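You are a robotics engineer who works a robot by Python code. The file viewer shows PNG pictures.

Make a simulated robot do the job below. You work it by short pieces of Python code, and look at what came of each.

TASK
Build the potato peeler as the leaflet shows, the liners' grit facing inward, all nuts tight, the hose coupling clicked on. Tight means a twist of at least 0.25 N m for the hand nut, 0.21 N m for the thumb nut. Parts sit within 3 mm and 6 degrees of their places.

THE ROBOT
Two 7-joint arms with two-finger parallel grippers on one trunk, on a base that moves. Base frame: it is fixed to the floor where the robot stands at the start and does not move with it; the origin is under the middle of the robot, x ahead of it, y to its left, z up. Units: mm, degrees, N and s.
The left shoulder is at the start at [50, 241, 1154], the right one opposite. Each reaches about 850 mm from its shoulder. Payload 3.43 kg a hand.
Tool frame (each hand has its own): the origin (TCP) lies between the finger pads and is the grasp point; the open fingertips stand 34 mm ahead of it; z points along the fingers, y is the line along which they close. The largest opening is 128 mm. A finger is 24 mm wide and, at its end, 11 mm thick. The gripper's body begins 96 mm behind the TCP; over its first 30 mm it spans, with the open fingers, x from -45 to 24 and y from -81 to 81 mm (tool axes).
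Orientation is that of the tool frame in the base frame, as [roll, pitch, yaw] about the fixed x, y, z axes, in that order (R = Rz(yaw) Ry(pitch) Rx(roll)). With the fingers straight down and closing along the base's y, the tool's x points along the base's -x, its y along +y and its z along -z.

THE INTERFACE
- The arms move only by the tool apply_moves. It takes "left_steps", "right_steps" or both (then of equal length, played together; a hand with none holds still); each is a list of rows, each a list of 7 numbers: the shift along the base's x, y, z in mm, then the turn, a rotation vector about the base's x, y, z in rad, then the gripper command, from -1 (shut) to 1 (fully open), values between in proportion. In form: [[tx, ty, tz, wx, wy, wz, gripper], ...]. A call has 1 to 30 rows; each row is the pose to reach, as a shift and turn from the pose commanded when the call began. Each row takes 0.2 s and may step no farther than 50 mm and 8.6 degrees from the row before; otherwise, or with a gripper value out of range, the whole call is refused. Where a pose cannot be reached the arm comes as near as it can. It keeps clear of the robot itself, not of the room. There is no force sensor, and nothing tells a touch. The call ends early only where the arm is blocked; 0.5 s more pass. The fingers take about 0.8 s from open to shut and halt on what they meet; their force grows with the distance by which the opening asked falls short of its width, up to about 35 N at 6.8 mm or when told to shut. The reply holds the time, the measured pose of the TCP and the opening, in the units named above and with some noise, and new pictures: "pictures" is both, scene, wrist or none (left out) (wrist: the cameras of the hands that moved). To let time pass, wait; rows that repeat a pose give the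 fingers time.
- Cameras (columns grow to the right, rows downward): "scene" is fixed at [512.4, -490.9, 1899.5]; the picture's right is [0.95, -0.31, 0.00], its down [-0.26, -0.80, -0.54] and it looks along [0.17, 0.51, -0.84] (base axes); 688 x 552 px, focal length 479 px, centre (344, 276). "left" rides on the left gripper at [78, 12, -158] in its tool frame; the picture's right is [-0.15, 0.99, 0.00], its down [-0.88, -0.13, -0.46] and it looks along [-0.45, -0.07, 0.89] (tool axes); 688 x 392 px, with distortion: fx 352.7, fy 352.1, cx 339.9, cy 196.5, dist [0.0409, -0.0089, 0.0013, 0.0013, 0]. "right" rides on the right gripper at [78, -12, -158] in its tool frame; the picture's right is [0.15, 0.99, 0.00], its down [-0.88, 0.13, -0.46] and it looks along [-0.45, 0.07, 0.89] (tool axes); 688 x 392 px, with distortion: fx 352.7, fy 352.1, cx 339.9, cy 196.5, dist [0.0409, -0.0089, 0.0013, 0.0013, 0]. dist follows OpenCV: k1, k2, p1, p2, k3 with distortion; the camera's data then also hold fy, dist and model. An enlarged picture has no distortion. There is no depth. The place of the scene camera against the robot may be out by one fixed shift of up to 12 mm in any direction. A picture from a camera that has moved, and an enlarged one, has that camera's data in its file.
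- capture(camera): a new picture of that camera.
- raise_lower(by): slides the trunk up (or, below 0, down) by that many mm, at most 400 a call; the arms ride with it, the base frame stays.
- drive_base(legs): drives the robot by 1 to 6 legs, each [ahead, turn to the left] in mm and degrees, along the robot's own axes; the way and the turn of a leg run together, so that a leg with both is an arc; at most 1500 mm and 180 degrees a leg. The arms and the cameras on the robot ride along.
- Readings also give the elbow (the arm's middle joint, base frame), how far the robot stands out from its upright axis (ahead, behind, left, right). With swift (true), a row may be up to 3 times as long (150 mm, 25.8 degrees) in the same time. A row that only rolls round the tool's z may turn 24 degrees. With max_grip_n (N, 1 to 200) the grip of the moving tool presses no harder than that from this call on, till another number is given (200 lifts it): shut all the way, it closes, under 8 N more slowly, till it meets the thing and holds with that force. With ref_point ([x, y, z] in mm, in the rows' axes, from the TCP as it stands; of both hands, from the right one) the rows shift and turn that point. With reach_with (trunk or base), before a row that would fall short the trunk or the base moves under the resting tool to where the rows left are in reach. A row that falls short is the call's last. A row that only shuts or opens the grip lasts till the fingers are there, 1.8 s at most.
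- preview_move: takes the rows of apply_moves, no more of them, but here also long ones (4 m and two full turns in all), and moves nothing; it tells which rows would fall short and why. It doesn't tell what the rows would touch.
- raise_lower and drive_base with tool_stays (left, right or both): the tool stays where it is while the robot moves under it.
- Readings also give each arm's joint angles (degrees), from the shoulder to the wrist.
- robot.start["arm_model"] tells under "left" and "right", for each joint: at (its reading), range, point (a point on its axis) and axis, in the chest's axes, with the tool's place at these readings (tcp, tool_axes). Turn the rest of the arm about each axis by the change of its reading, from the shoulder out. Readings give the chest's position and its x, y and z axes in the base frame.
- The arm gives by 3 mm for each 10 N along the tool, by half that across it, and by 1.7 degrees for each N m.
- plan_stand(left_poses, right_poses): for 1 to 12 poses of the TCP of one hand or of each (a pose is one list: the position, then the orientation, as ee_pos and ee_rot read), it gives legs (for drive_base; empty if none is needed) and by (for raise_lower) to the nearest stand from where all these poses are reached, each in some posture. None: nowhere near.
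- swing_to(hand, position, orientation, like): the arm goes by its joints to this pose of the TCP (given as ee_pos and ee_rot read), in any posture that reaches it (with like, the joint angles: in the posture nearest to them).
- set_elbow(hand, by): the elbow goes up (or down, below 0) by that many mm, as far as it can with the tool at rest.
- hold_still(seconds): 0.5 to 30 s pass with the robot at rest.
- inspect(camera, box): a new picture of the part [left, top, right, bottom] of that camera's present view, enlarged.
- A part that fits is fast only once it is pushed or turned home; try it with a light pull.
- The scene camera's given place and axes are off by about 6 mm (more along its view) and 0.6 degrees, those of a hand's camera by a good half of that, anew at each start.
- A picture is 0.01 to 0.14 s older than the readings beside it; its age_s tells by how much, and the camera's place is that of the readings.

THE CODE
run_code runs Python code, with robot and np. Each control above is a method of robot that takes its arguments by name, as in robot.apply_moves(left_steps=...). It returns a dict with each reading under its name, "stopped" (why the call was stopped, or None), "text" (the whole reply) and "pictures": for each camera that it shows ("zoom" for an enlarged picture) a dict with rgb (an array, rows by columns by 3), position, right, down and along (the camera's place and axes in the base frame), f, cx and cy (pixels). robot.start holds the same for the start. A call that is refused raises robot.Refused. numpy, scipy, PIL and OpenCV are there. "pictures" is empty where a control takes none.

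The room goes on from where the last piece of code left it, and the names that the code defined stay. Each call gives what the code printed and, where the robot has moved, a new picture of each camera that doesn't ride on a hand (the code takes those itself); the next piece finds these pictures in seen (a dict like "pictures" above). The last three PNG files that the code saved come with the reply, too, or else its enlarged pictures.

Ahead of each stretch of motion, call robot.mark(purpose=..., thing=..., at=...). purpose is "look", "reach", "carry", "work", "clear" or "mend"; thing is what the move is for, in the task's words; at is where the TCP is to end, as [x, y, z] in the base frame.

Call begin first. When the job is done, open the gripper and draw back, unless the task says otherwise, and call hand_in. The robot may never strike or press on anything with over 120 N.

Request:
begin()

```text
The code runs in /workdir/runs/start0.
t: 0.0
left_ee_pos: [360.1, 457.6, 1107.5]
left_ee_rot: [180.0, 0.0, 180.0]
left_width: 127.6
left_joint angles: [-1.3, 114.8, 16.1, 99.8, 117.2, -98.9, 15.8]
left_elbow: [71.2, 521.0, 1289.4]
right_ee_pos: [409.5, -371.5, 1121.5]
right_ee_rot: [-180.0, 0.0, 180.0]
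right_width: 128.2
right_joint angles: [118.4, 65.1, -88.5, 97.5, -73.4, 115.2, -143.7]
right_elbow: [180.8, -515.9, 1222.7]
trunk travel left (down, up): [-325.0, 76.0]
robot x, y, heading: [-0.5, -3.7, -0.2]
stands out: [456.0, 280.0, 587.0, 575.0]
chest position: [0.2, -0.0, 1154.4]
chest axes: [[1.0, 0.0, 0.0], [0.0, 1.0, 0.0], [0.0, 0.0, 1.0]]
at 0 s; pictures: scene
```

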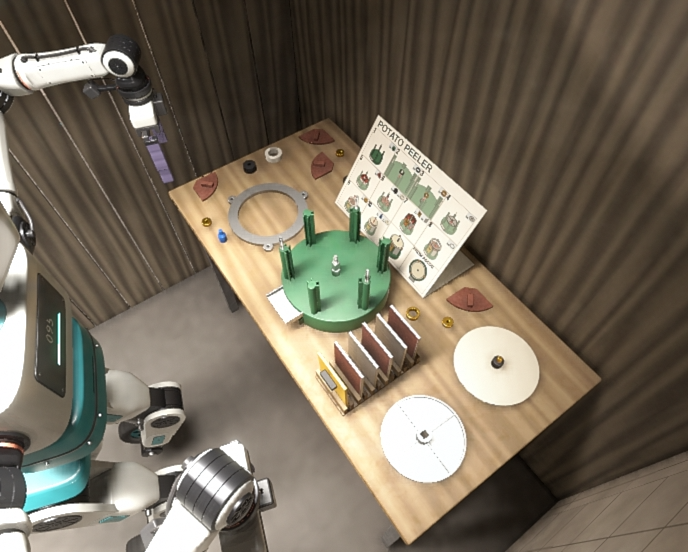

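```python
from PIL import Image
import json
print(robot.start.keys())
print(json.dumps(robot.start['arm_model']))
r=robot.inspect(camera='scene',box=[325,105,495,305])
p=r['pictures']['zoom']
print({k:(v if k!='rgb' else v.shape) for k,v in p.items()})
Image.fromarray(p['rgb']).save('leaf.png')
```

```text
dict_keys(['stopped', 'text', 't', 'left_ee_pos', 'left_ee_rot', 'left_width', 'left_joint angles', 'left_elbow', 'right_ee_pos', 'right_ee_rot', 'right_width', 'right_joint angles', 'right_elbow', 'trunk travel left (down, up)', 'robot x, y, heading', 'stands out', 'chest position', 'chest axes', 'pictures', 'arm_model'])
{"left": {"at": [-1.34, 114.79, 16.08, 99.77, 117.22, -98.89, 15.77], "range": [[-66.0, 170.0], [-23.0, 147.0], [-147.0, 147.0], [2.0, 144.0], [-164.0, 164.0], [-115.0, 115.0], [-172.0, 172.0]], "point": [[50.0, 176.7, 0.0], [50.0, 241.1, 0.0], [50.9, 325.6, 39.0], [72.4, 520.3, 134.5], [167.1, 512.0, 158.4], [361.1, 457.2, 189.9], [361.1, 457.2, 134.9]], "axis": [[0.0, -1.0, 0.0], [0.9997, 0.0, -0.0233], [-0.0098, -0.9079, -0.4191], [0.2566, 0.4028, -0.8786], [-0.9508, 0.2685, -0.1546], [-0.2718, -0.9624, 0.0], [-0.0001, 0.0, 1.0]], "slides": [false, false, false, false, false, false, false], "tcp": [361.1, 457.2, -46.1], "tool_axes": [[-1.0, -0.0001, -0.0001], [-0.0001, 1.0, 0.0], [0.0001, 0.0, -1.0]]}, "right": {"at": [118.43, 65.13, -88.46, 97.52, -73.43, 115.16, -143.72], "range": [[-66.0, 170.0], [-23.0, 147.0], [-147.0, 147.0], [2.0, 144.0], [-164.0, 164.0], [-115.0, 115.0], [-172.0, 172.0]], "point": [[50.0, -176.8, 0.0], [50.0, -241.2, 0.0], [84.4, -325.5, 18.6], [180.3, -514.0, 71.2], [259.8, -479.5, 117.2], [408.6, -370.2, 203.9], [408.6, -370.2, 148.9]], "axis": [[0.0, -1.0, 0.0], [0.4761, 0.0, -0.8794], [0.3698, -0.9073, 0.2002], [-0.4974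, -0.0113, 0.8675], [0.7296, 0.5355, 0.4253], [-0.5917, 0.8062, 0.0], [0.0001, 0.0001, -1.0]], "slides": [false, false, false, false, false, false, false], "tcp": [408.7, -370.2, -32.1], "tool_axes": [[-1.0, 0.0002, -0.0001], [0.0002, 1.0, 0.0001], [0.0001, 0.0001, -1.0]]}}
{'position': array([ 512.4, -490.9, 1899.5]), 'right': array([ 0.9503, -0.3115,  0.    ]), 'down': array([-0.2628, -0.8018, -0.5368]), 'along': array([ 0.1672,  0.5101, -0.8437]), 'f': 1321.0, 'cx': 161.8, 'cy': 472.0, 'age_s': 0.034, 'rgb': (552, 688, 3)}
at 0 s; pictures: leaf.png
```

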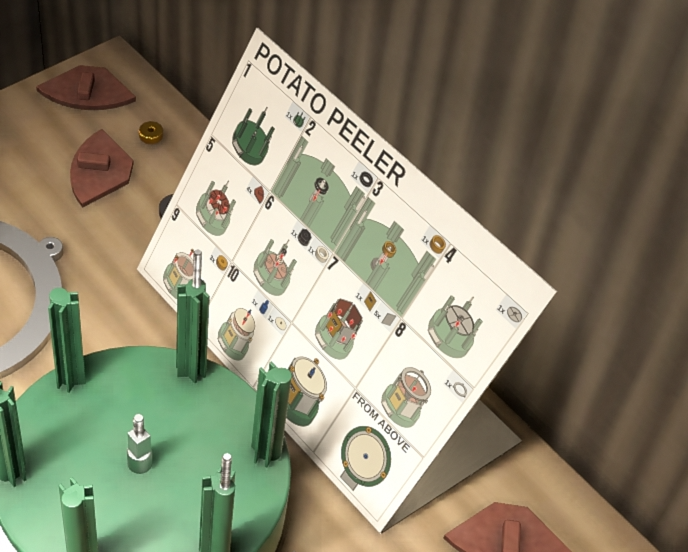

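```python
import cv2
S0=robot.start['pictures']['scene']
def cam(p): return {k:v for k,v in p.items() if k!='rgb'}
print(cam(S0))
def mosaic(box,camera='scene',S=6,n=1):
    l,t,r_,b=box
    w,h=112,90
    W=int((r_-l)*S);H=int((b-t)*S)
    acc=np.zeros((H,W,3));cnt=np.zeros((H,W,1))
    xs=np.linspace(l,max(l,r_-w),int(np.ceil(max(0,r_-l-w)/(w-6)))+1)
    ys=np.linspace(t,max(t,b-h),int(np.ceil(max(0,b-t-h)/(h-6)))+1)
    for x in xs:
      for y in ys:
        for i in range(n):
          p=robot.inspect(camera=camera,box=[int(x),int(y),int(x)+w,int(y)+h])['pictures']['zoom']
          s=p['f']/S0['f']
          # dest px u -> scene px (u+.5)/S+l ; zoom px = (scene - cx0)*s + cx
          uu,vv=np.meshgrid(np.arange(W),np.arange(H))
          mx=(((uu+.5)/S+l-344)*s+p['cx']-.5).astype(np.float32);my=(((vv+.5)/S+t-276)*s+p['cy']-.5).astype(np.float32)
          im=cv2.remap(p['rgb'],mx,my,cv2.INTER_CUBIC)
          m=((mx>=0)&(mx<=687)&(my>=0)&(my<=551))[...,None]
          acc+=im*m;cnt+=m
    return (acc/np.maximum(cnt,1)).astype(np.uint8)
M=mosaic([325,105,495,305],n=2)
Image.fromarray(M).save('leafm.png')
```

```text
{'position': array([ 512.4, -490.9, 1899.5]), 'right': array([ 0.9503, -0.3115,  0.    ]), 'down': array([-0.2628, -0.8018, -0.5368]), 'along': array([ 0.1672,  0.5101, -0.8437]), 'f': 478.6, 'cx': 344.0, 'cy': 276.0, 'age_s': 0.034}
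at 0 s; pictures: leafm.png
```

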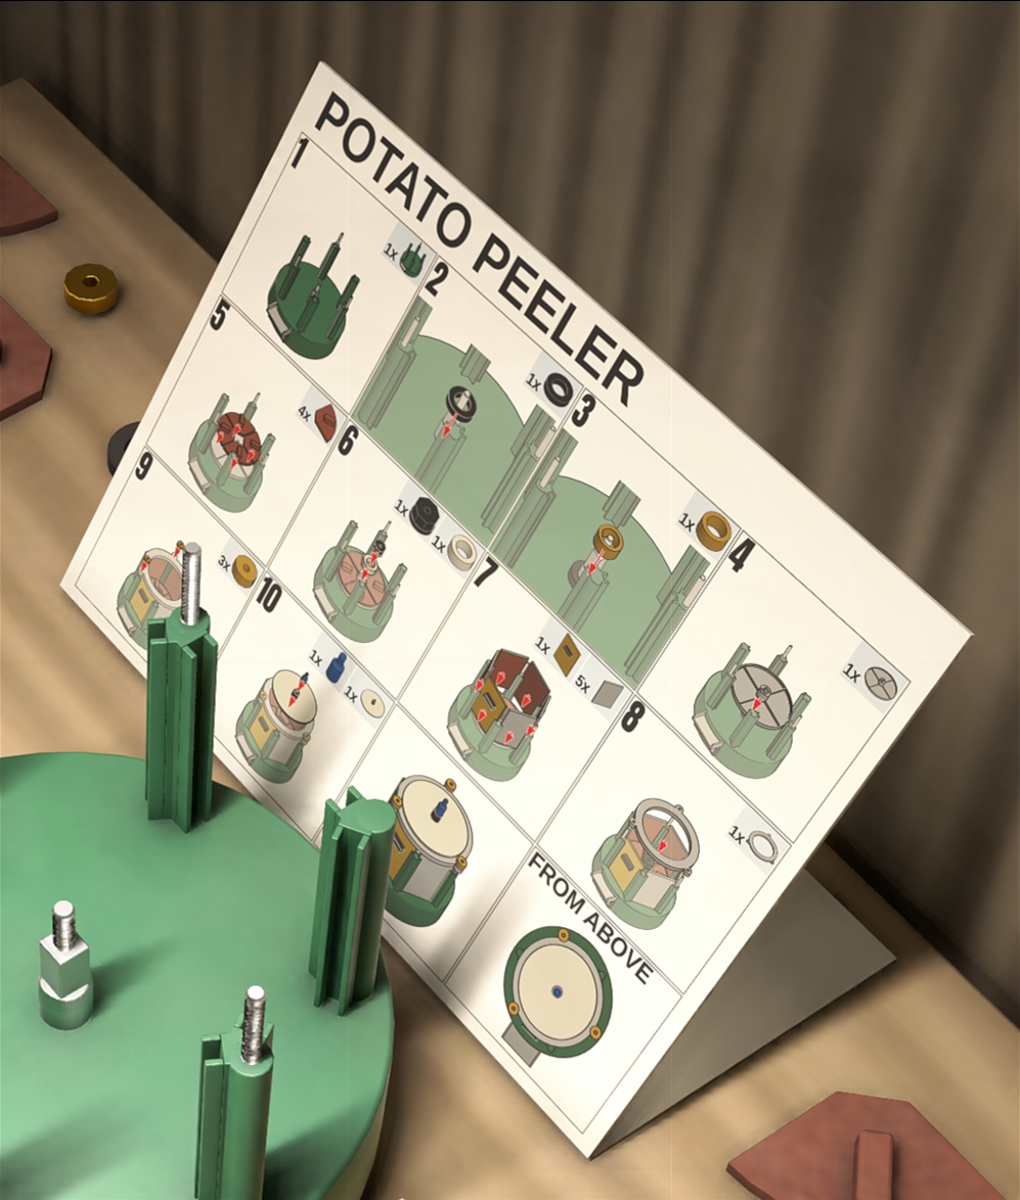

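```python
src=np.float32([[321,62],[972,632],[591,1158],[61,586]])
dst=np.float32([[0,0],[1900,0],[1900,1500],[0,1500]])
Hh=cv2.getPerspectiveTransform(src,dst)
LR=cv2.warpPerspective(M,Hh,(1900,1500),flags=cv2.INTER_CUBIC)
Image.fromarray(LR).save('leafr.png')
M1=mosaic([160,110,400,340])
Image.fromarray(M1).save('m1.png')
M2=mosaic([300,270,560,500])
Image.fromarray(M2).save('m2.png')
```

```text
at 0 s; pictures: leafr.png, m1.png, m2.png
```

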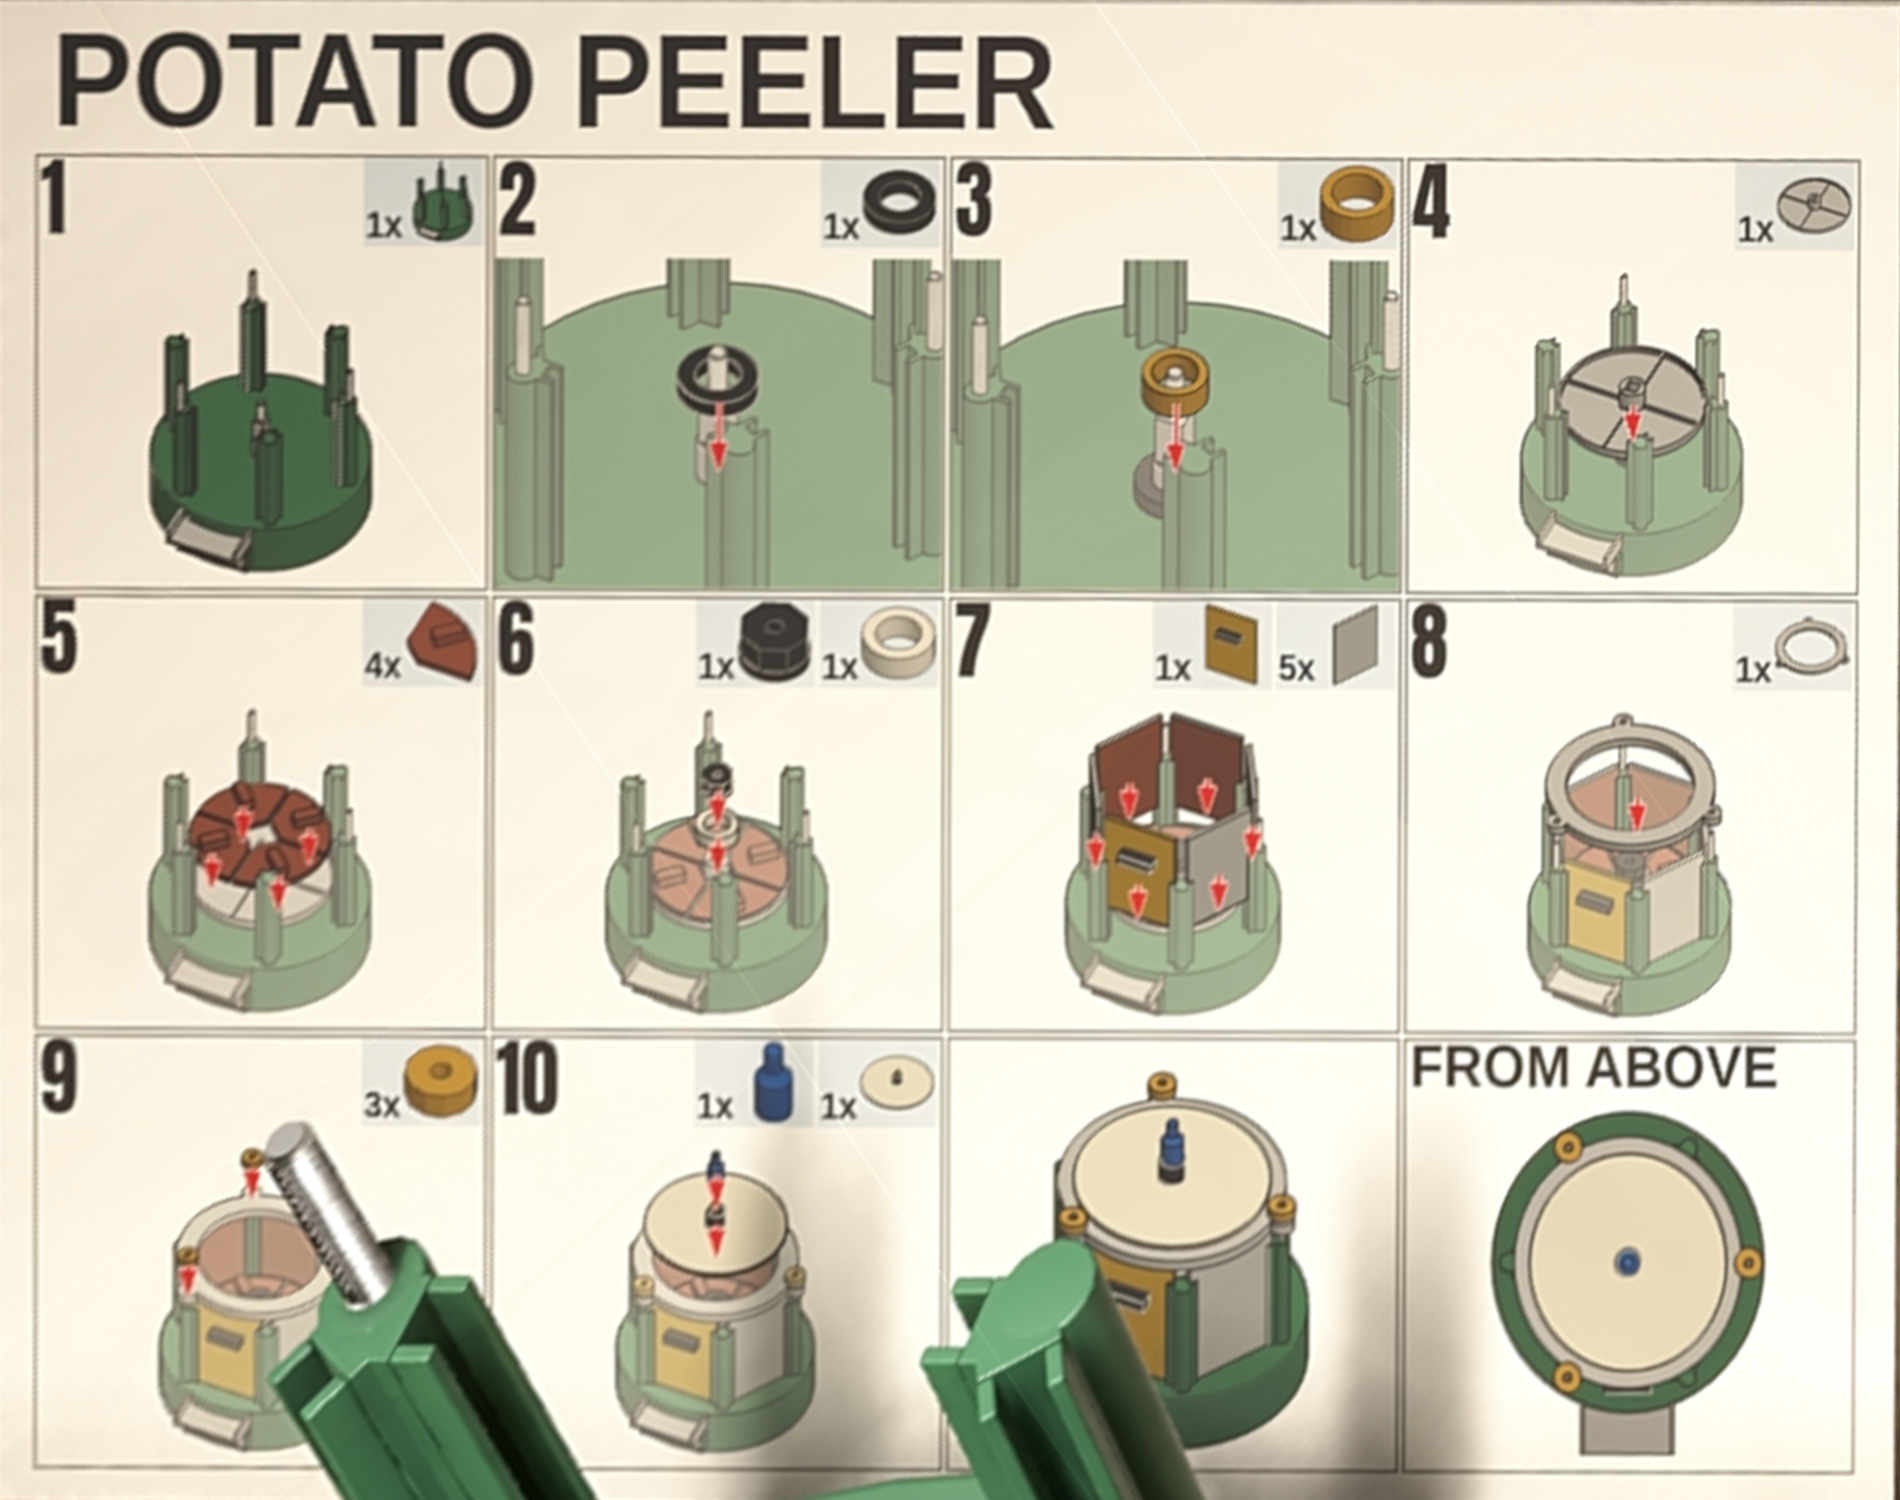

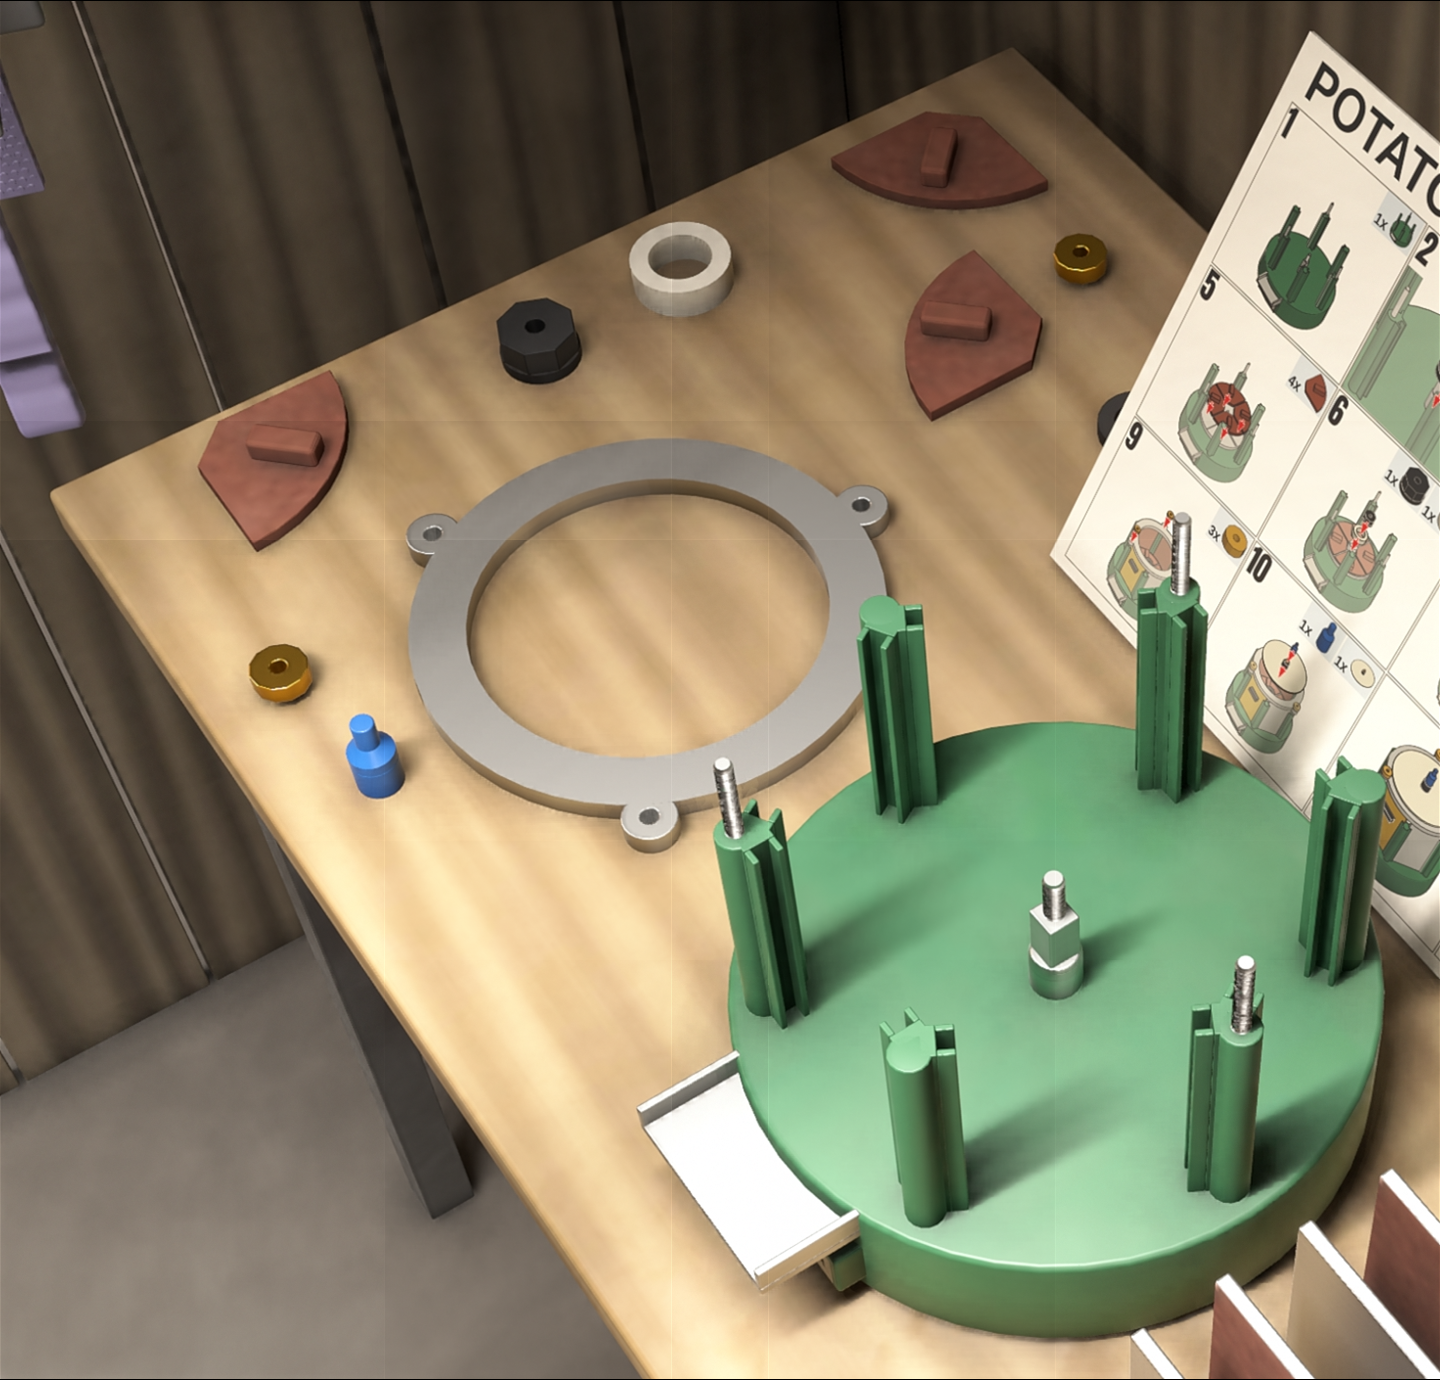

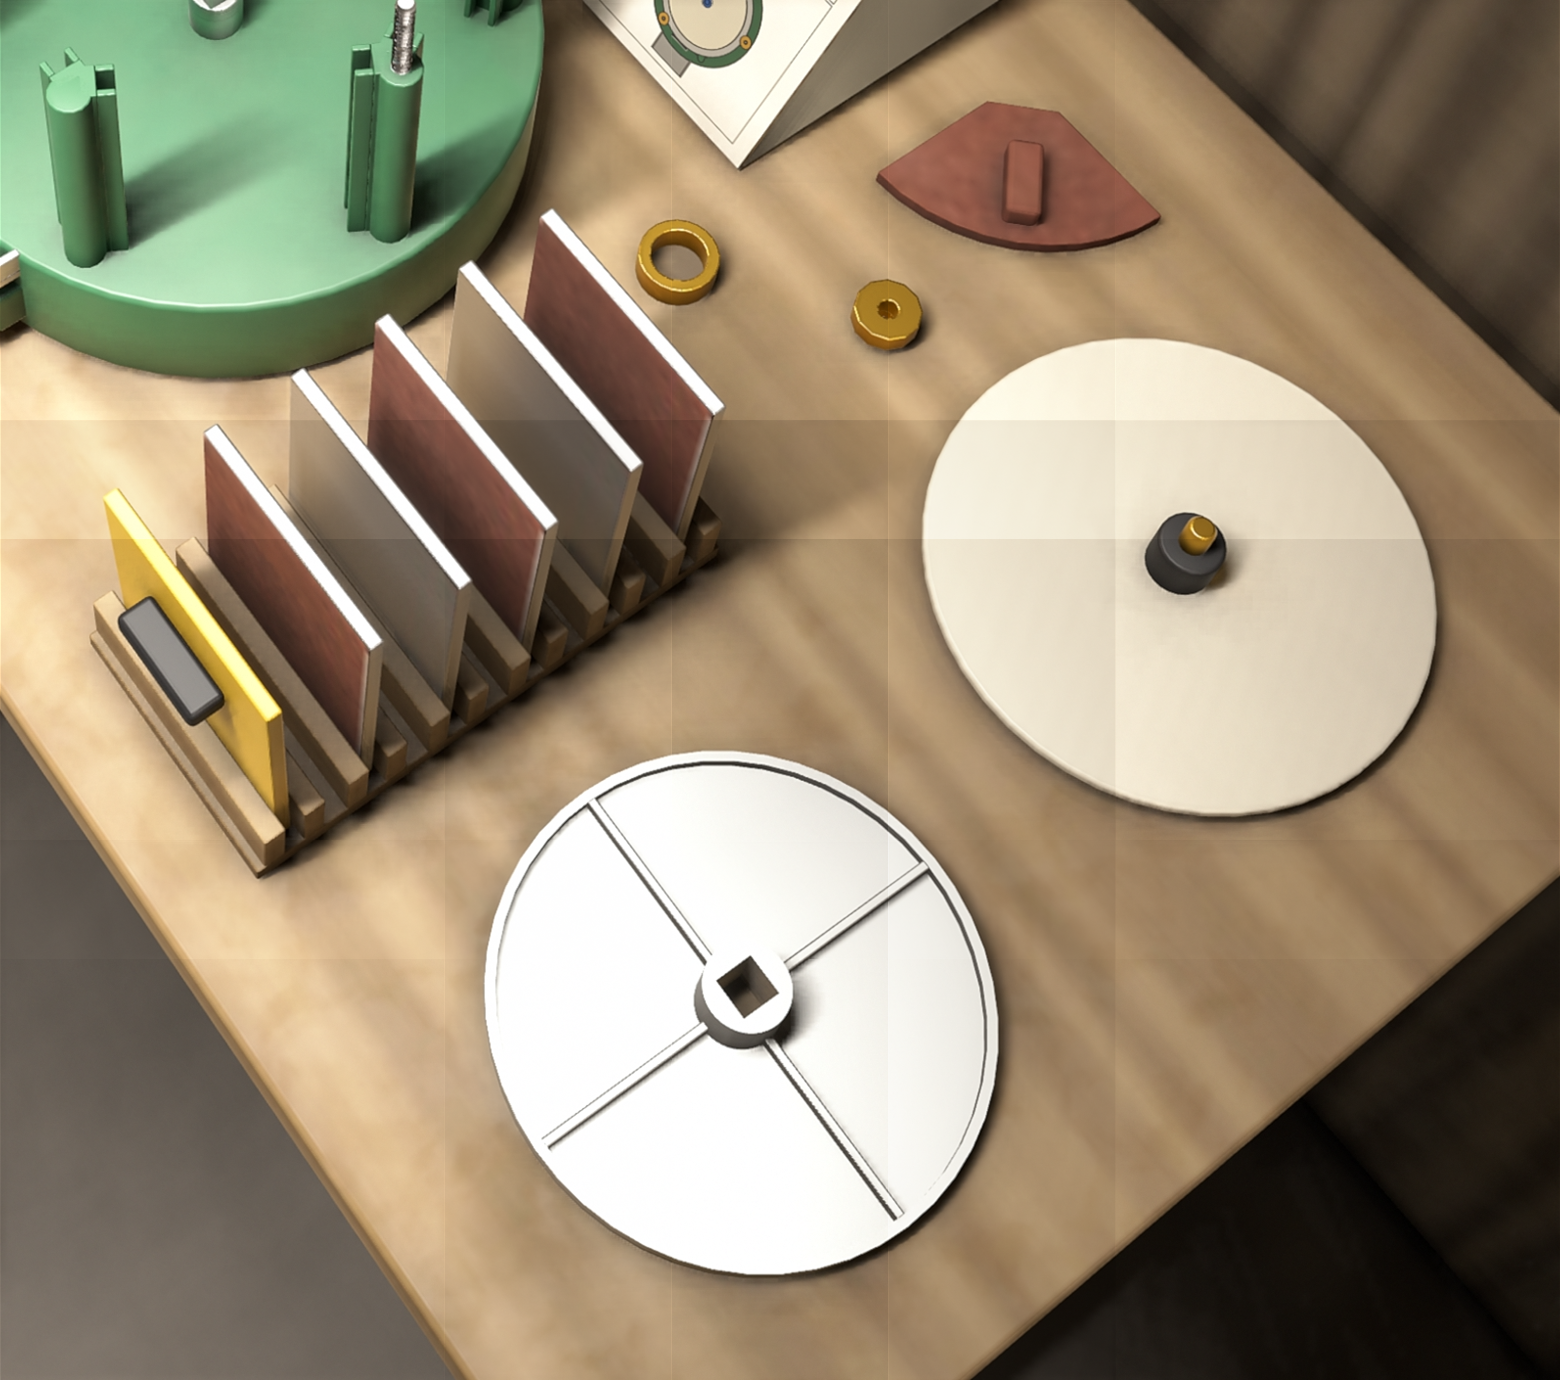

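```python
for c in ['left','right']:
    r=robot.capture(camera=c)
    p=r['pictures'][c]; print(cam(p))
    Image.fromarray(p['rgb']).save(c+'.png')
print(r['text'])
```

```text
{'position': array([ 284.4,  468.7, 1265.9]), 'right': array([ 0.1457,  0.9893, -0.001 ]), 'down': array([ 0.8806, -0.1293,  0.4558]), 'along': array([ 0.4509, -0.0673, -0.8901]), 'f': 352.7, 'cx': 339.9, 'cy': 196.5, 'fy': 352.1, 'dist': array([ 0.0409, -0.0089,  0.0013,  0.0013,  0.    ]), 'model': 'radial', 'age_s': 0.025}
{'position': array([ 331.8, -381. , 1280.1]), 'right': array([-0.1474,  0.989 , -0.0015]), 'down': array([0.8803, 0.1319, 0.4558]), 'along': array([ 0.4509,  0.0658, -0.8902]), 'f': 352.7, 'cx': 339.9, 'cy': 196.5, 'fy': 352.1, 'dist': array([ 0.0409, -0.0089,  0.0013,  0.0013,  0.    ]), 'model': 'radial', 'age_s': 0.044}
taken
at 0 s; pictures: left.png, right.png
```

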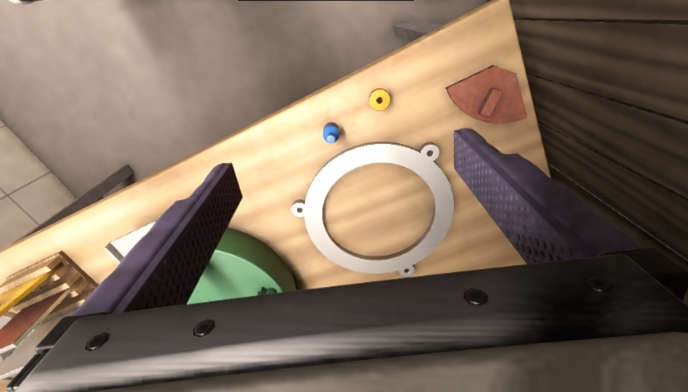

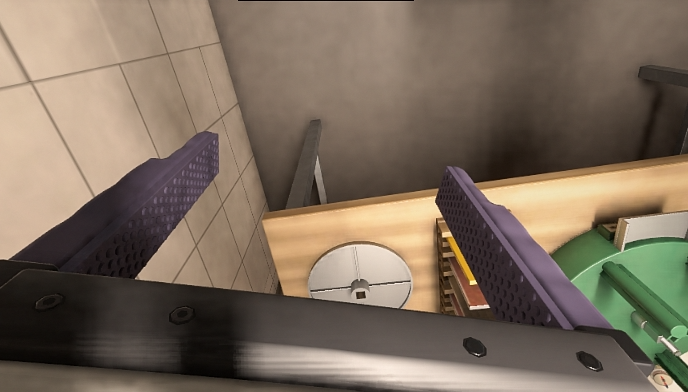

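```python
from scipy.spatial.transform import Rotation as Rot
from scipy.optimize import least_squares
np.set_printoptions(precision=1,suppress=True,linewidth=160)
PICS={}
def zoom(camera,box,name=None,save=True):
    p=robot.inspect(camera=camera,box=[int(b) for b in box])['pictures']['zoom']
    if name:
        PICS[name]=p
        if save: Image.fromarray(p['rgb']).save(name+'.png')
    return p
def ray(p,u,v):
    x=(u-p['cx'])/p['f'];y=(v-p['cy'])/p.get('fy',p['f'])
    if p.get('dist') is not None:
        x,y=cv2.undistortPoints(np.array([[[x,y]]],float),np.eye(3),np.array(p['dist'],float))[0,0]
    d=np.array(p['along'])+x*np.array(p['right'])+y*np.array(p['down'])
    return np.array(p['position'],float),d/np.linalg.norm(d)
def onz(p,u,v,z):
    o,d=ray(p,u,v);return o+d*(z-o[2])/d[2]
def proj(p,X):
    X=np.atleast_2d(np.array(X,float))-p['position']
    Rm=np.linalg.inv(np.array([p['right'],p['down'],p['along']]).T)
    c=X@Rm.T
    x=c[:,0]/c[:,2];y=c[:,1]/c[:,2]
    if p.get('dist') is not None:
        k1,k2,p1,p2,k3=p['dist'];r2=x*x+y*y;q=1+k1*r2+k2*r2*r2
        x,y=x*q+2*p1*x*y+p2*(r2+2*x*x),y*q+p1*(r2+2*y*y)+2*p2*x*y
    return np.stack([x*p['f']+p['cx'],y*p.get('fy',p['f'])+p['cy']],1)
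def tri(*obs):
    A=np.zeros((3,3));b=np.zeros(3);rs=[]
    for p,u,v in obs:
        o,d=ray(p,u,v);P=np.eye(3)-np.outer(d,d);A+=P;b+=P@o;rs.append((o,P))
    X=np.linalg.solve(A,b)
    return X,np.array([np.linalg.norm(P@(X-o)) for o,P in rs])
def mos_cam(l,t,S=6):
    c=cam(S0);c=dict(c);c['f']=S0['f']*S;c['cx']=(344-l)*S-.5;c['cy']=(276-t)*S-.5;return c
C1=mos_cam(160,110);C2=mos_cam(300,270);CL=mos_cam(325,105)
a=zoom('left',[280,70,540,290],'L0')
b=zoom('right',[290,200,530,320],'R0')
c=zoom('right',[520,190,688,392],'R1')
print(cam(a),cam(b))
```

```text
{'position': array([ 284.4,  468.7, 1265.9]), 'right': array([ 0.1,  1. , -0. ]), 'down': array([ 0.9, -0.1,  0.5]), 'along': array([ 0.5, -0.1, -0.9]), 'f': 624.7, 'cx': 222.2, 'cy': 223.3, 'age_s': 0.025} {'position': array([ 331.8, -381. , 1280.1]), 'right': array([-0.1,  1. , -0. ]), 'down': array([0.9, 0.1, 0.5]), 'along': array([ 0.5,  0.1, -0.9]), 'f': 1021.6, 'cx': 144.3, 'cy': 11.4, 'age_s': 0.044}
at 0 s; pictures: L0.png, R0.png, R1.png
```

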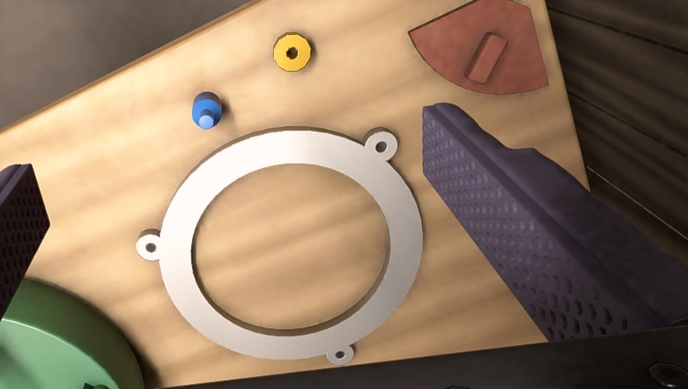

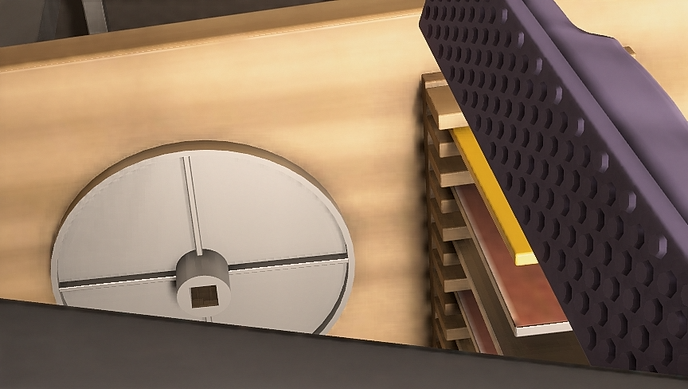

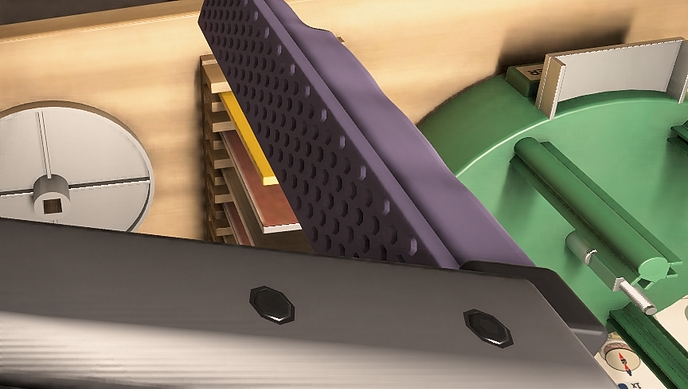

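```python
L0=PICS['L0'];R0=PICS['R0'];R1=PICS['R1']
print('lug a',tri((L0,150.5,247),(C1,649,816)))
print('lug b',tri((L0,381,146.5),(C1,431,534)))
print('lug c',tri((L0,340,354),(C1,861,505)))
print('nut',tri((L0,292,53),(C1,278,666)))
print('blue top',tri((L0,206,122),(C1,362,723)))
print('seg corner',tri((L0,408,32),(C1,258,547)))
print('hub',tri((R0,204,297),(C2,748,986)))
print('shaft top',tri((R1,651,310),(C1,1053,878)))
print('post top',tri((R1,653,269),(C1,908,1052)))
print('door corner',tri((R0,515,265),(C2,277,717)))
print('liner corner',tri((R0,516,331),(C2,379,645)))
for nm,C,u,v in [('tabl',C1,52,492),('tabl2',C1,1012,48)]:
    print(nm,onz(C,u,v,760))
```

```text
lug a (array([556.7, 362.5, 762.7]), array([2.7, 2.7]))
lug b (array([490.2, 577.3, 760.2]), array([3.1, 3.1]))
lug c (array([710.8, 529.1, 757.5]), array([2.4, 2.4]))
nut (array([399.5, 508.6, 767. ]), array([3.5, 3.5]))
blue top (array([435.6, 434.7, 796.5]), array([3.1, 3.1]))
seg corner (array([400.6, 603.7, 752.4]), array([4.5, 4.5]))
hub (array([ 773.7, -280.1,  790.1]), array([2.1, 2.1]))
shaft top (array([706.1, 175. , 904.8]), array([2.3, 2.3]))
post top (array([619. ,  79.4, 956.2]), array([1.3, 1.3]))
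door corner (array([ 623.1, -166.1,  912.6]), array([1.2, 1.2]))
liner corner (array([ 666.9, -150.2,  907.6]), array([1.6, 1.6]))
tabl [307.6 671.7 760. ]
tabl2 [894.7 850.3 760. ]
at 0 s; pictures: none, as the robot has not moved
```

```python
ZT=750
for nm,C,u,v in [('tabl',C1,52,492),('tabl2',C1,1012,48),('edge',C1,650,1378),('edge2',C2,470,1378),('c3',S0,409,544),('c4',S0,601,378)]:
    print(nm,onz(C,u,v,ZT))
items={'segA':(C1,285,438,768),'segB':(C1,938,153,768),'segC':(C1,956,314,768),'segD':(C2,1024,178,768),
'nut1':(C1,278,666,763),'nut2':(C1,1080,251,763),'nut3':(C2,887,309,763),'blue':(C1,362,723,795),'handnut':(C1,535,326,778),'white':(C1,680,257,768),
'bush':(C2,678,252,765),'seal':(C1,1128,416,758),'lidtop':(C2,1203,528,800),'hub':(C2,748,986,785),'ring':(C1,647,618,762),'shaft':(C1,1053,878,903)}
for k,(C,u,v,z) in items.items(): print(k,onz(C,u,v,z))
for u,v in [(723,764),(1183,519),(1246,963)]: print('stud',onz(C1,u,v,990))
for u,v in [(908,1052),(881,612),(1359,786)]: print('post',onz(C1,u,v,955))
for a,b in [((112,493),(275,715)),((212,428),(377,645)),((300,373),(464,585)),((383,319),(550,524)),((467,265),(635,465)),((548,213),(717,408))]:
    A=onz(C2,*a,908);B=onz(C2,*b,908);print(A,B,np.linalg.norm(A-B),np.degrees(np.arctan2(*(A-B)[1::-1])))
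```

```text
tabl [305.8 681.9 750. ]
tabl2 [898.  862.1 750. ]
edge [489.9  77.4 750. ]
edge2 [ 630.7 -372.4  750. ]
c3 [ 662.2 -472.   750. ]
c4 [1258.  -284.6  750. ]
segA [431.8 663.7 768. ]
segB [824.9 767.7 768. ]
segC [797.9 640.7 768. ]
segD [1040.    13.3  768. ]
nut1 [402.2 514.2 763. ]
nut2 [879.5 671.4 763. ]
nut3 [955.  -25.9 763. ]
blue [438.2 437.9 795. ]
handnut [575.4 693.3 778. ]
white [664.1 731.3 768. ]
bush [877.5  28.4 765. ]
seal [866.8 548.  758. ]
lidtop [1021.2 -172.9  800. ]
hub [ 774.9 -281.2  785. ]
ring [587.  487.5 762. ]
shaft [707.9 174.1 903. ]
stud [583.4 209.1 990. ]
stud [798.2 273.8 990. ]
stud [748.4  56.  990. ]
post [620.   79.1 955. ]
post [669.8 293.7 955. ]
post [830.5 144.1 955. ]
[592.6 -65.4 908. ] [ 623.5 -164.9  908. ] 104.25355013189042 107.2494380365314
[635.9 -51.8 908. ] [ 666.6 -151.7  908. ] 104.4866347199586 107.11032467968255
[674.7 -40.5 908. ] [ 704.4 -140.   908. ] 103.85864647221976 106.638342715806
[712.3 -28.7 908. ] [ 742.8 -127.6  908. ] 103.45222545576132 107.15617093803765
[751.2 -16.8 908. ] [ 781.6 -115.5  908. ] 103.22665003820141 107.1013240286778
[789.5  -5.1 908. ] [ 819.8 -103.5  908. ] 102.95258436043419 107.10424870286982
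at 0 s; pictures: none, as the robot has not moved
```

```python
zoom('scene',[0,230,300,552],'rob')
zoom('scene',[0,20,220,260],'rob2')
for z in [0,100,200]: print(onz(S0,185,410,z))
for z in [600,700,800,900,1000,1100,1200]: print(z,onz(S0,106,385,z),onz(S0,72,330,z))
print(robot.start['text'])
```

```text
[ 88.  252.7   0. ]
[110.3 213.5 100. ]
[132.7 174.4 200. ]
600 [ 21.1 158.1 600. ] [-66.1 366.6 600. ]
700 [ 58.9 108.1 700. ] [-21.6 300.6 700. ]
800 [ 96.7  58.2 800. ] [ 23.  234.6 800. ]
900 [134.5   8.2 900. ] [ 67.5 168.6 900. ]
1000 [ 172.3  -41.7 1000. ] [ 112.   102.6 1000. ]
1100 [ 210.1  -91.6 1100. ] [ 156.5   36.6 1100. ]
1200 [ 247.9 -141.6 1200. ] [ 201.   -29.3 1200. ]
t: 0.0
left_ee_pos: [360.1, 457.6, 1107.5]
left_ee_rot: [180.0, 0.0, 180.0]
left_width: 127.6
left_joint angles: [-1.3, 114.8, 16.1, 99.8, 117.2, -98.9, 15.8]
left_elbow: [71.2, 521.0, 1289.4]
right_ee_pos: [409.5, -371.5, 1121.5]
right_ee_rot: [-180.0, 0.0, 180.0]
right_width: 128.2
right_joint angles: [118.4, 65.1, -88.5, 97.5, -73.4, 115.2, -143.7]
right_elbow: [180.8, -515.9, 1222.7]
trunk travel left (down, up): [-325.0, 76.0]
robot x, y, heading: [-0.5, -3.7, -0.2]
stands out: [456.0, 280.0, 587.0, 575.0]
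chest position: [0.2, -0.0, 1154.4]
chest axes: [[1.0, 0.0, 0.0], [0.0, 1.0, 0.0], [0.0, 0.0, 1.0]]
at 0 s; pictures: rob.png, rob2.png
```

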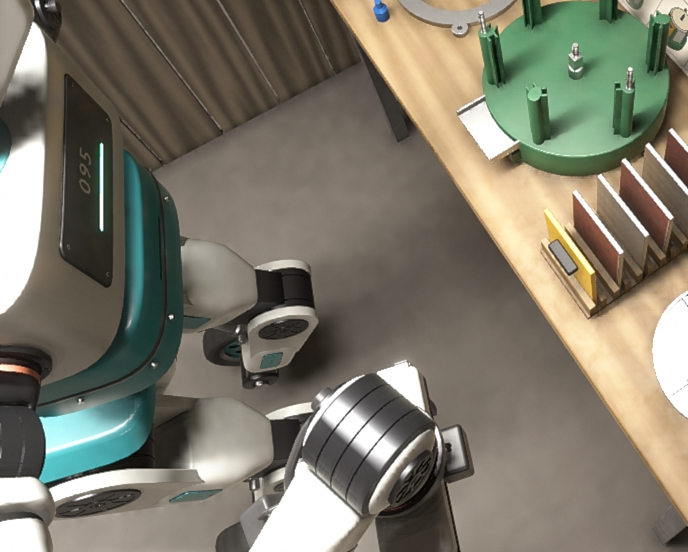

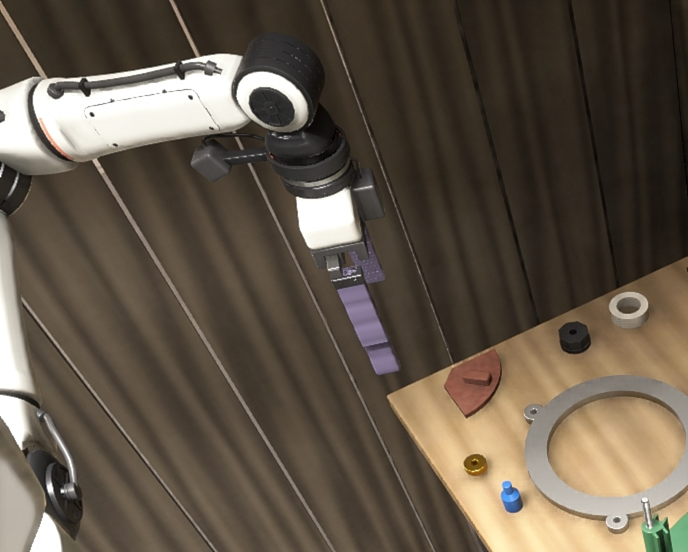

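```python
TH=np.radians(17.0);U=np.array([np.cos(TH),np.sin(TH),0]);V=np.array([-np.sin(TH),np.cos(TH),0]);Z=np.array([0,0,1.])
def uv(X): return np.array([X[:2]@U[:2],X[:2]@V[:2]])
def W(u,v,z=0): return u*U+v*V+z*Z
for nm,u,v in [('leftwall',92,328),('leftwall',208,267),('farwall',520,460),('corner',557,500),('rightwall',505,550),('leg',236,311),('leg',392,546)]:
    print(nm,uv(onz(S0,u,v,0)))
AM=robot.start['arm_model']
def fk(h,q,full=False):
    m=AM[h];R=np.eye(3);t=np.zeros(3);pts=[];axs=[]
    for i in range(7):
        a=np.array(m['axis'][i]);a=a/np.linalg.norm(a);p=np.array(m['point'][i])
        pts.append(R@p+t);axs.append(R@a)
        Ri=Rot.from_rotvec(a*np.radians(q[i]-m['at'][i])).as_matrix()
        t=R@(p-Ri@p)+t;R=R@Ri
    P=R@np.array(m['tcp'])+t;Rt=R@np.array(m['tool_axes']).T
    return (P,Rt,pts,axs) if full else (P,Rt)
for h in ['left','right']:
    print(h,fk(h,[0]*7,True)[2])
    for q4 in [2,10,20,30,40]:
        P,Rt,pts,_=fk(h,[0,90,0,q4,0,0,0],True);print(q4,np.linalg.norm(pts[5]-pts[1]))
def rpy(R): return Rot.from_matrix(R).as_euler('xyz',degrees=True)
def Rrpy(e): return Rot.from_euler('xyz',e,degrees=True).as_matrix()
def down(yaw): return Rrpy([180,0,180+yaw])
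for k,P in dict(nut2=[879.5,671.4,785],seal=[866.8,548,785],segB=[825,768,790],segD=[1040,13,790],lid=[1021,-173,810]).items():
    h='left' if P[1]>200 else 'right'
    r=robot.plan_stand(**{h+'_poses':[P+[180,0,-163]]});print(k,r['text'])
```

```text
leftwall [-20.5 785.5]
leftwall [542.  783.3]
farwall [1111.6 -688.1]
corner [1119.5 -862.5]
rightwall [ 851.5 -866.4]
leg [537.9 495.9]
leg [ 540.3 -632.6]
left [array([ 50. , 176.7,   0. ]), array([ 50. , 241.1,   0. ]), array([ 50. , 241.1, -93.1]), array([  70.1,  241. , -310.1]), array([  50.1,  241.1, -406. ]), array([  50.1,  241. , -610.1]), array([  50.1,  241. , -665.1])]
2 610.6770862352283
10 611.2413560182805
20 607.7612060759476
30 599.656908313796
40 586.9901942938144
right [array([  50. , -176.8,    0. ]), array([  50. , -241.2,    0. ]), array([  50. , -241.2,  -92.9]), array([  70. , -241.2, -309.9]), array([  49.9, -241.2, -406. ]), array([  50. , -241.3, -610. ]), array([  50. , -241.3, -665. ])]
2 610.5680775444469
10 611.1246244503758
20 607.6355934189356
30 599.5233351364727
40 586.8496403489396
nut2 legs: [[0.0, 53.1], [375.0, 0.0], [0.0, -113.1]]
by: -200.0
seal legs: [[0.0, 45.0], [318.2, 0.0], [0.0, -105.0]]
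by: -200.0
segB legs: [[0.0, 68.2], [403.9, 0.0], [0.0, -98.2]]
by: -100.0
segD legs: [[0.0, -14.0], [309.2, 0.0], [0.0, 104.0]]
by: -100.0
lid legs: [[0.0, -14.0], [309.2, 0.0], [0.0, 74.0]]
by: -100.0
at 0 s; pictures: scene
```

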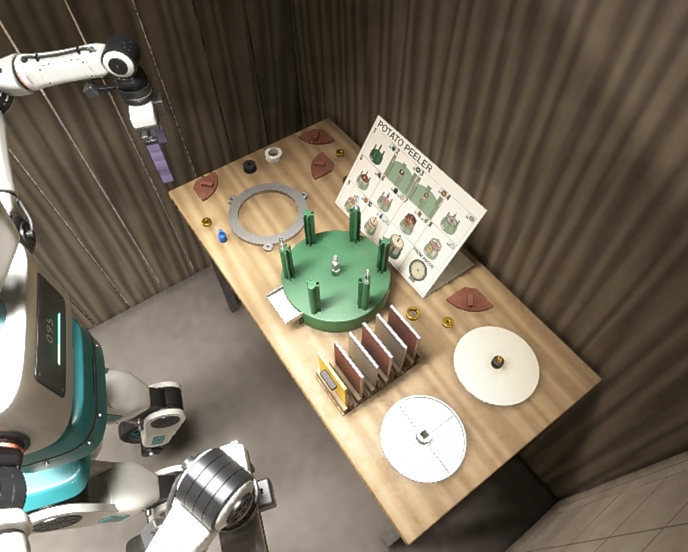

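```python
p=PICS['rob']
sil=[(40,15),(70,55),(105,90),(122,120),(128,152),(150,168),(170,195),(180,230),(184,270),(184,310),(180,335),(168,360),(150,385),(156,420),(150,455)]
for u,v in sil:
    o,d=ray(p,u,v)
    print((u,v),[o+d*(y-o[1])/d[1] for y in (-80,0,80)])
def mir(p):
    q=dict(p);m=np.array([1,-1,1])
    for k in ['position','right','down','along']: q[k]=np.array(p[k])*m
    return q
print('disp top',tri((p,66,76),(mir(p),61,257)))
print('disp bot',tri((p,110,116),(mir(p),111,285)))
print('knee',tri((p,297,292),(mir(p),297,420)))
print('screw',tri((p,166,198),(mir(p),171,317)),tri((p,166,198),(mir(p),153,365)))
```

```text
(40, 15) [array([ 276.2,  -80. , 1477.7]), array([ 230.3,    0. , 1395.6]), array([ 184.3,   80. , 1313.5])]
(70, 55) [array([ 272.3,  -80. , 1433.9]), array([ 225.5,    0. , 1343.2]), array([ 178.8,   80. , 1252.6])]
(105, 90) [array([ 273.2,  -80. , 1387.8]), array([ 226.6,   -0. , 1288.1]), array([ 180.1,   80. , 1188.5])]
(122, 120) [array([ 266.4,  -80. , 1347. ]), array([ 218.5,    0. , 1239.5]), array([ 170.6,   80. , 1131.9])]
(128, 152) [array([ 250.7,  -80. , 1302.8]), array([ 199.8,    0. , 1186.7]), array([ 148.9,   80. , 1070.5])]
(150, 168) [array([ 254.3,  -80. , 1271.3]), array([ 204.,    0., 1149.]), array([ 153.8,   80. , 1026.7])]
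(170, 195) [array([ 249.2,  -80. , 1219.8]), array([ 198. ,    0. , 1087.5]), array([146.8,  80. , 955.2])]
(180, 230) [array([ 230.2,  -80. , 1151.8]), array([ 175.3,    0. , 1006.2]), array([120.4,  80. , 860.7])]
(184, 270) [array([ 199.2,  -80. , 1065.7]), array([138.2,   0. , 903.3]), array([ 77.2,  80. , 741. ])]
(184, 310) [array([159.2, -80. , 966.8]), array([ 90.5,   0. , 785.2]), array([ 21.7,  80. , 603.6])]
(180, 335) [array([127.3, -80. , 899.2]), array([ 52.3,   0. , 704.4]), array([-22.7,  80. , 509.6])]
(168, 360) [array([ 85.1, -80. , 831.9]), array([  2.,   0., 624.]), array([-81.2,  80. , 416.2])]
(150, 385) [array([ 33.9, -80. , 764.4]), array([-59.3,   0. , 543.4]), array([-152.5,   80. ,  322.4])]
(156, 420) [array([-22.4, -80. , 615.6]), array([-126.5,   -0. ,  365.6]), array([-230.6,   80. ,  115.6])]
(150, 455) [array([-101.6,  -80. ,  452.7]), array([-221.2,    0. ,  171. ]), array([-340.8,   80. , -110.6])]
disp top (array([ 147.6,  100.3, 1200.5]), array([0.7, 0.7]))
disp bot (array([ 151.4,   99.6, 1118.5]), array([0.7, 0.7]))
knee (array([151.7, 107.9, 478.2]), array([13.3, 13.3]))
screw (array([140.5,  78.2, 954. ]), array([0.8, 0.8])) (array([110. , 110.1, 905.4]), array([11.5, 11.5]))
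at 0 s; pictures: none, as the robot has not moved
```

```python
bl=onz(CL,61,586,750);br=onz(CL,591,1158,750);back=onz(CL,897,958,750)
print(uv(bl),uv(br),uv(back))
for (u,v),b in (((321,62),bl),((972,632),br)):
    o,d=ray(CL,u,v);s=((b-o)@V)/(d@V);X=o+s*d;print(uv(X),X[2])
print('chute',[uv(onz(C1,u,v,z)) for u,v,z in [(640,1108,820),(756,1275,820)]])
def simlegs(legs,p=(0,0,0)):
    x,y,h=p;out=[]
    for L,a in legs:
        for i in range(20):
            h+=a/40;x+=L/20*np.cos(np.radians(h));y+=L/20*np.sin(np.radians(h));h+=a/40;out.append((x,y,h))
    return np.array(out)
A1=W(320,110)
s=least_squares(lambda p:simlegs([[50,p[0]],[p[1],0],[50,-5-p[0]]])[-1,:2]-A1[:2],[40,250])
legs=[[50,s.x[0]],[s.x[1],0],[50,-5-s.x[0]]];print(legs)
P=simlegs(legs)
for nm,h in [('L',(360,457)),('L2',(440,370)),('R',(409,-371))]:
    c,sn=np.cos(np.radians(P[:,2])),np.sin(np.radians(P[:,2]))
    X=np.stack([P[:,0]+c*h[0]-sn*h[1],P[:,1]+sn*h[0]+c*h[1]],1)
    print(nm,'max u',(X@U[:2]).max(),'max v',(X@V[:2]).max(),'end',uv(X[-1]))
```

```text
[902.6 218.5] [ 905.8 -207.2] [1098.3 -207. ]
[1054.1  218.5] 1015.3610622463075
[1053.7 -207.2] 1021.1652361045901
chute [array([543.8,  10.9]), array([542.6, -87.4])]
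[[50, np.float64(42.2655240066127)], [np.float64(246.226477289992), 0], [50, np.float64(-47.2655240066127)]]
L max u 824.9814008351063 max v 675.5514245438026 end [825.  398.9]
L2 max u 866.565335573265 max v 631.0189874978241 end [866.6 288.2]
R max u 799.6448171752706 max v -52.327835603193286 end [ 560.2 -387.2]
at 0 s; pictures: none, as the robot has not moved
```

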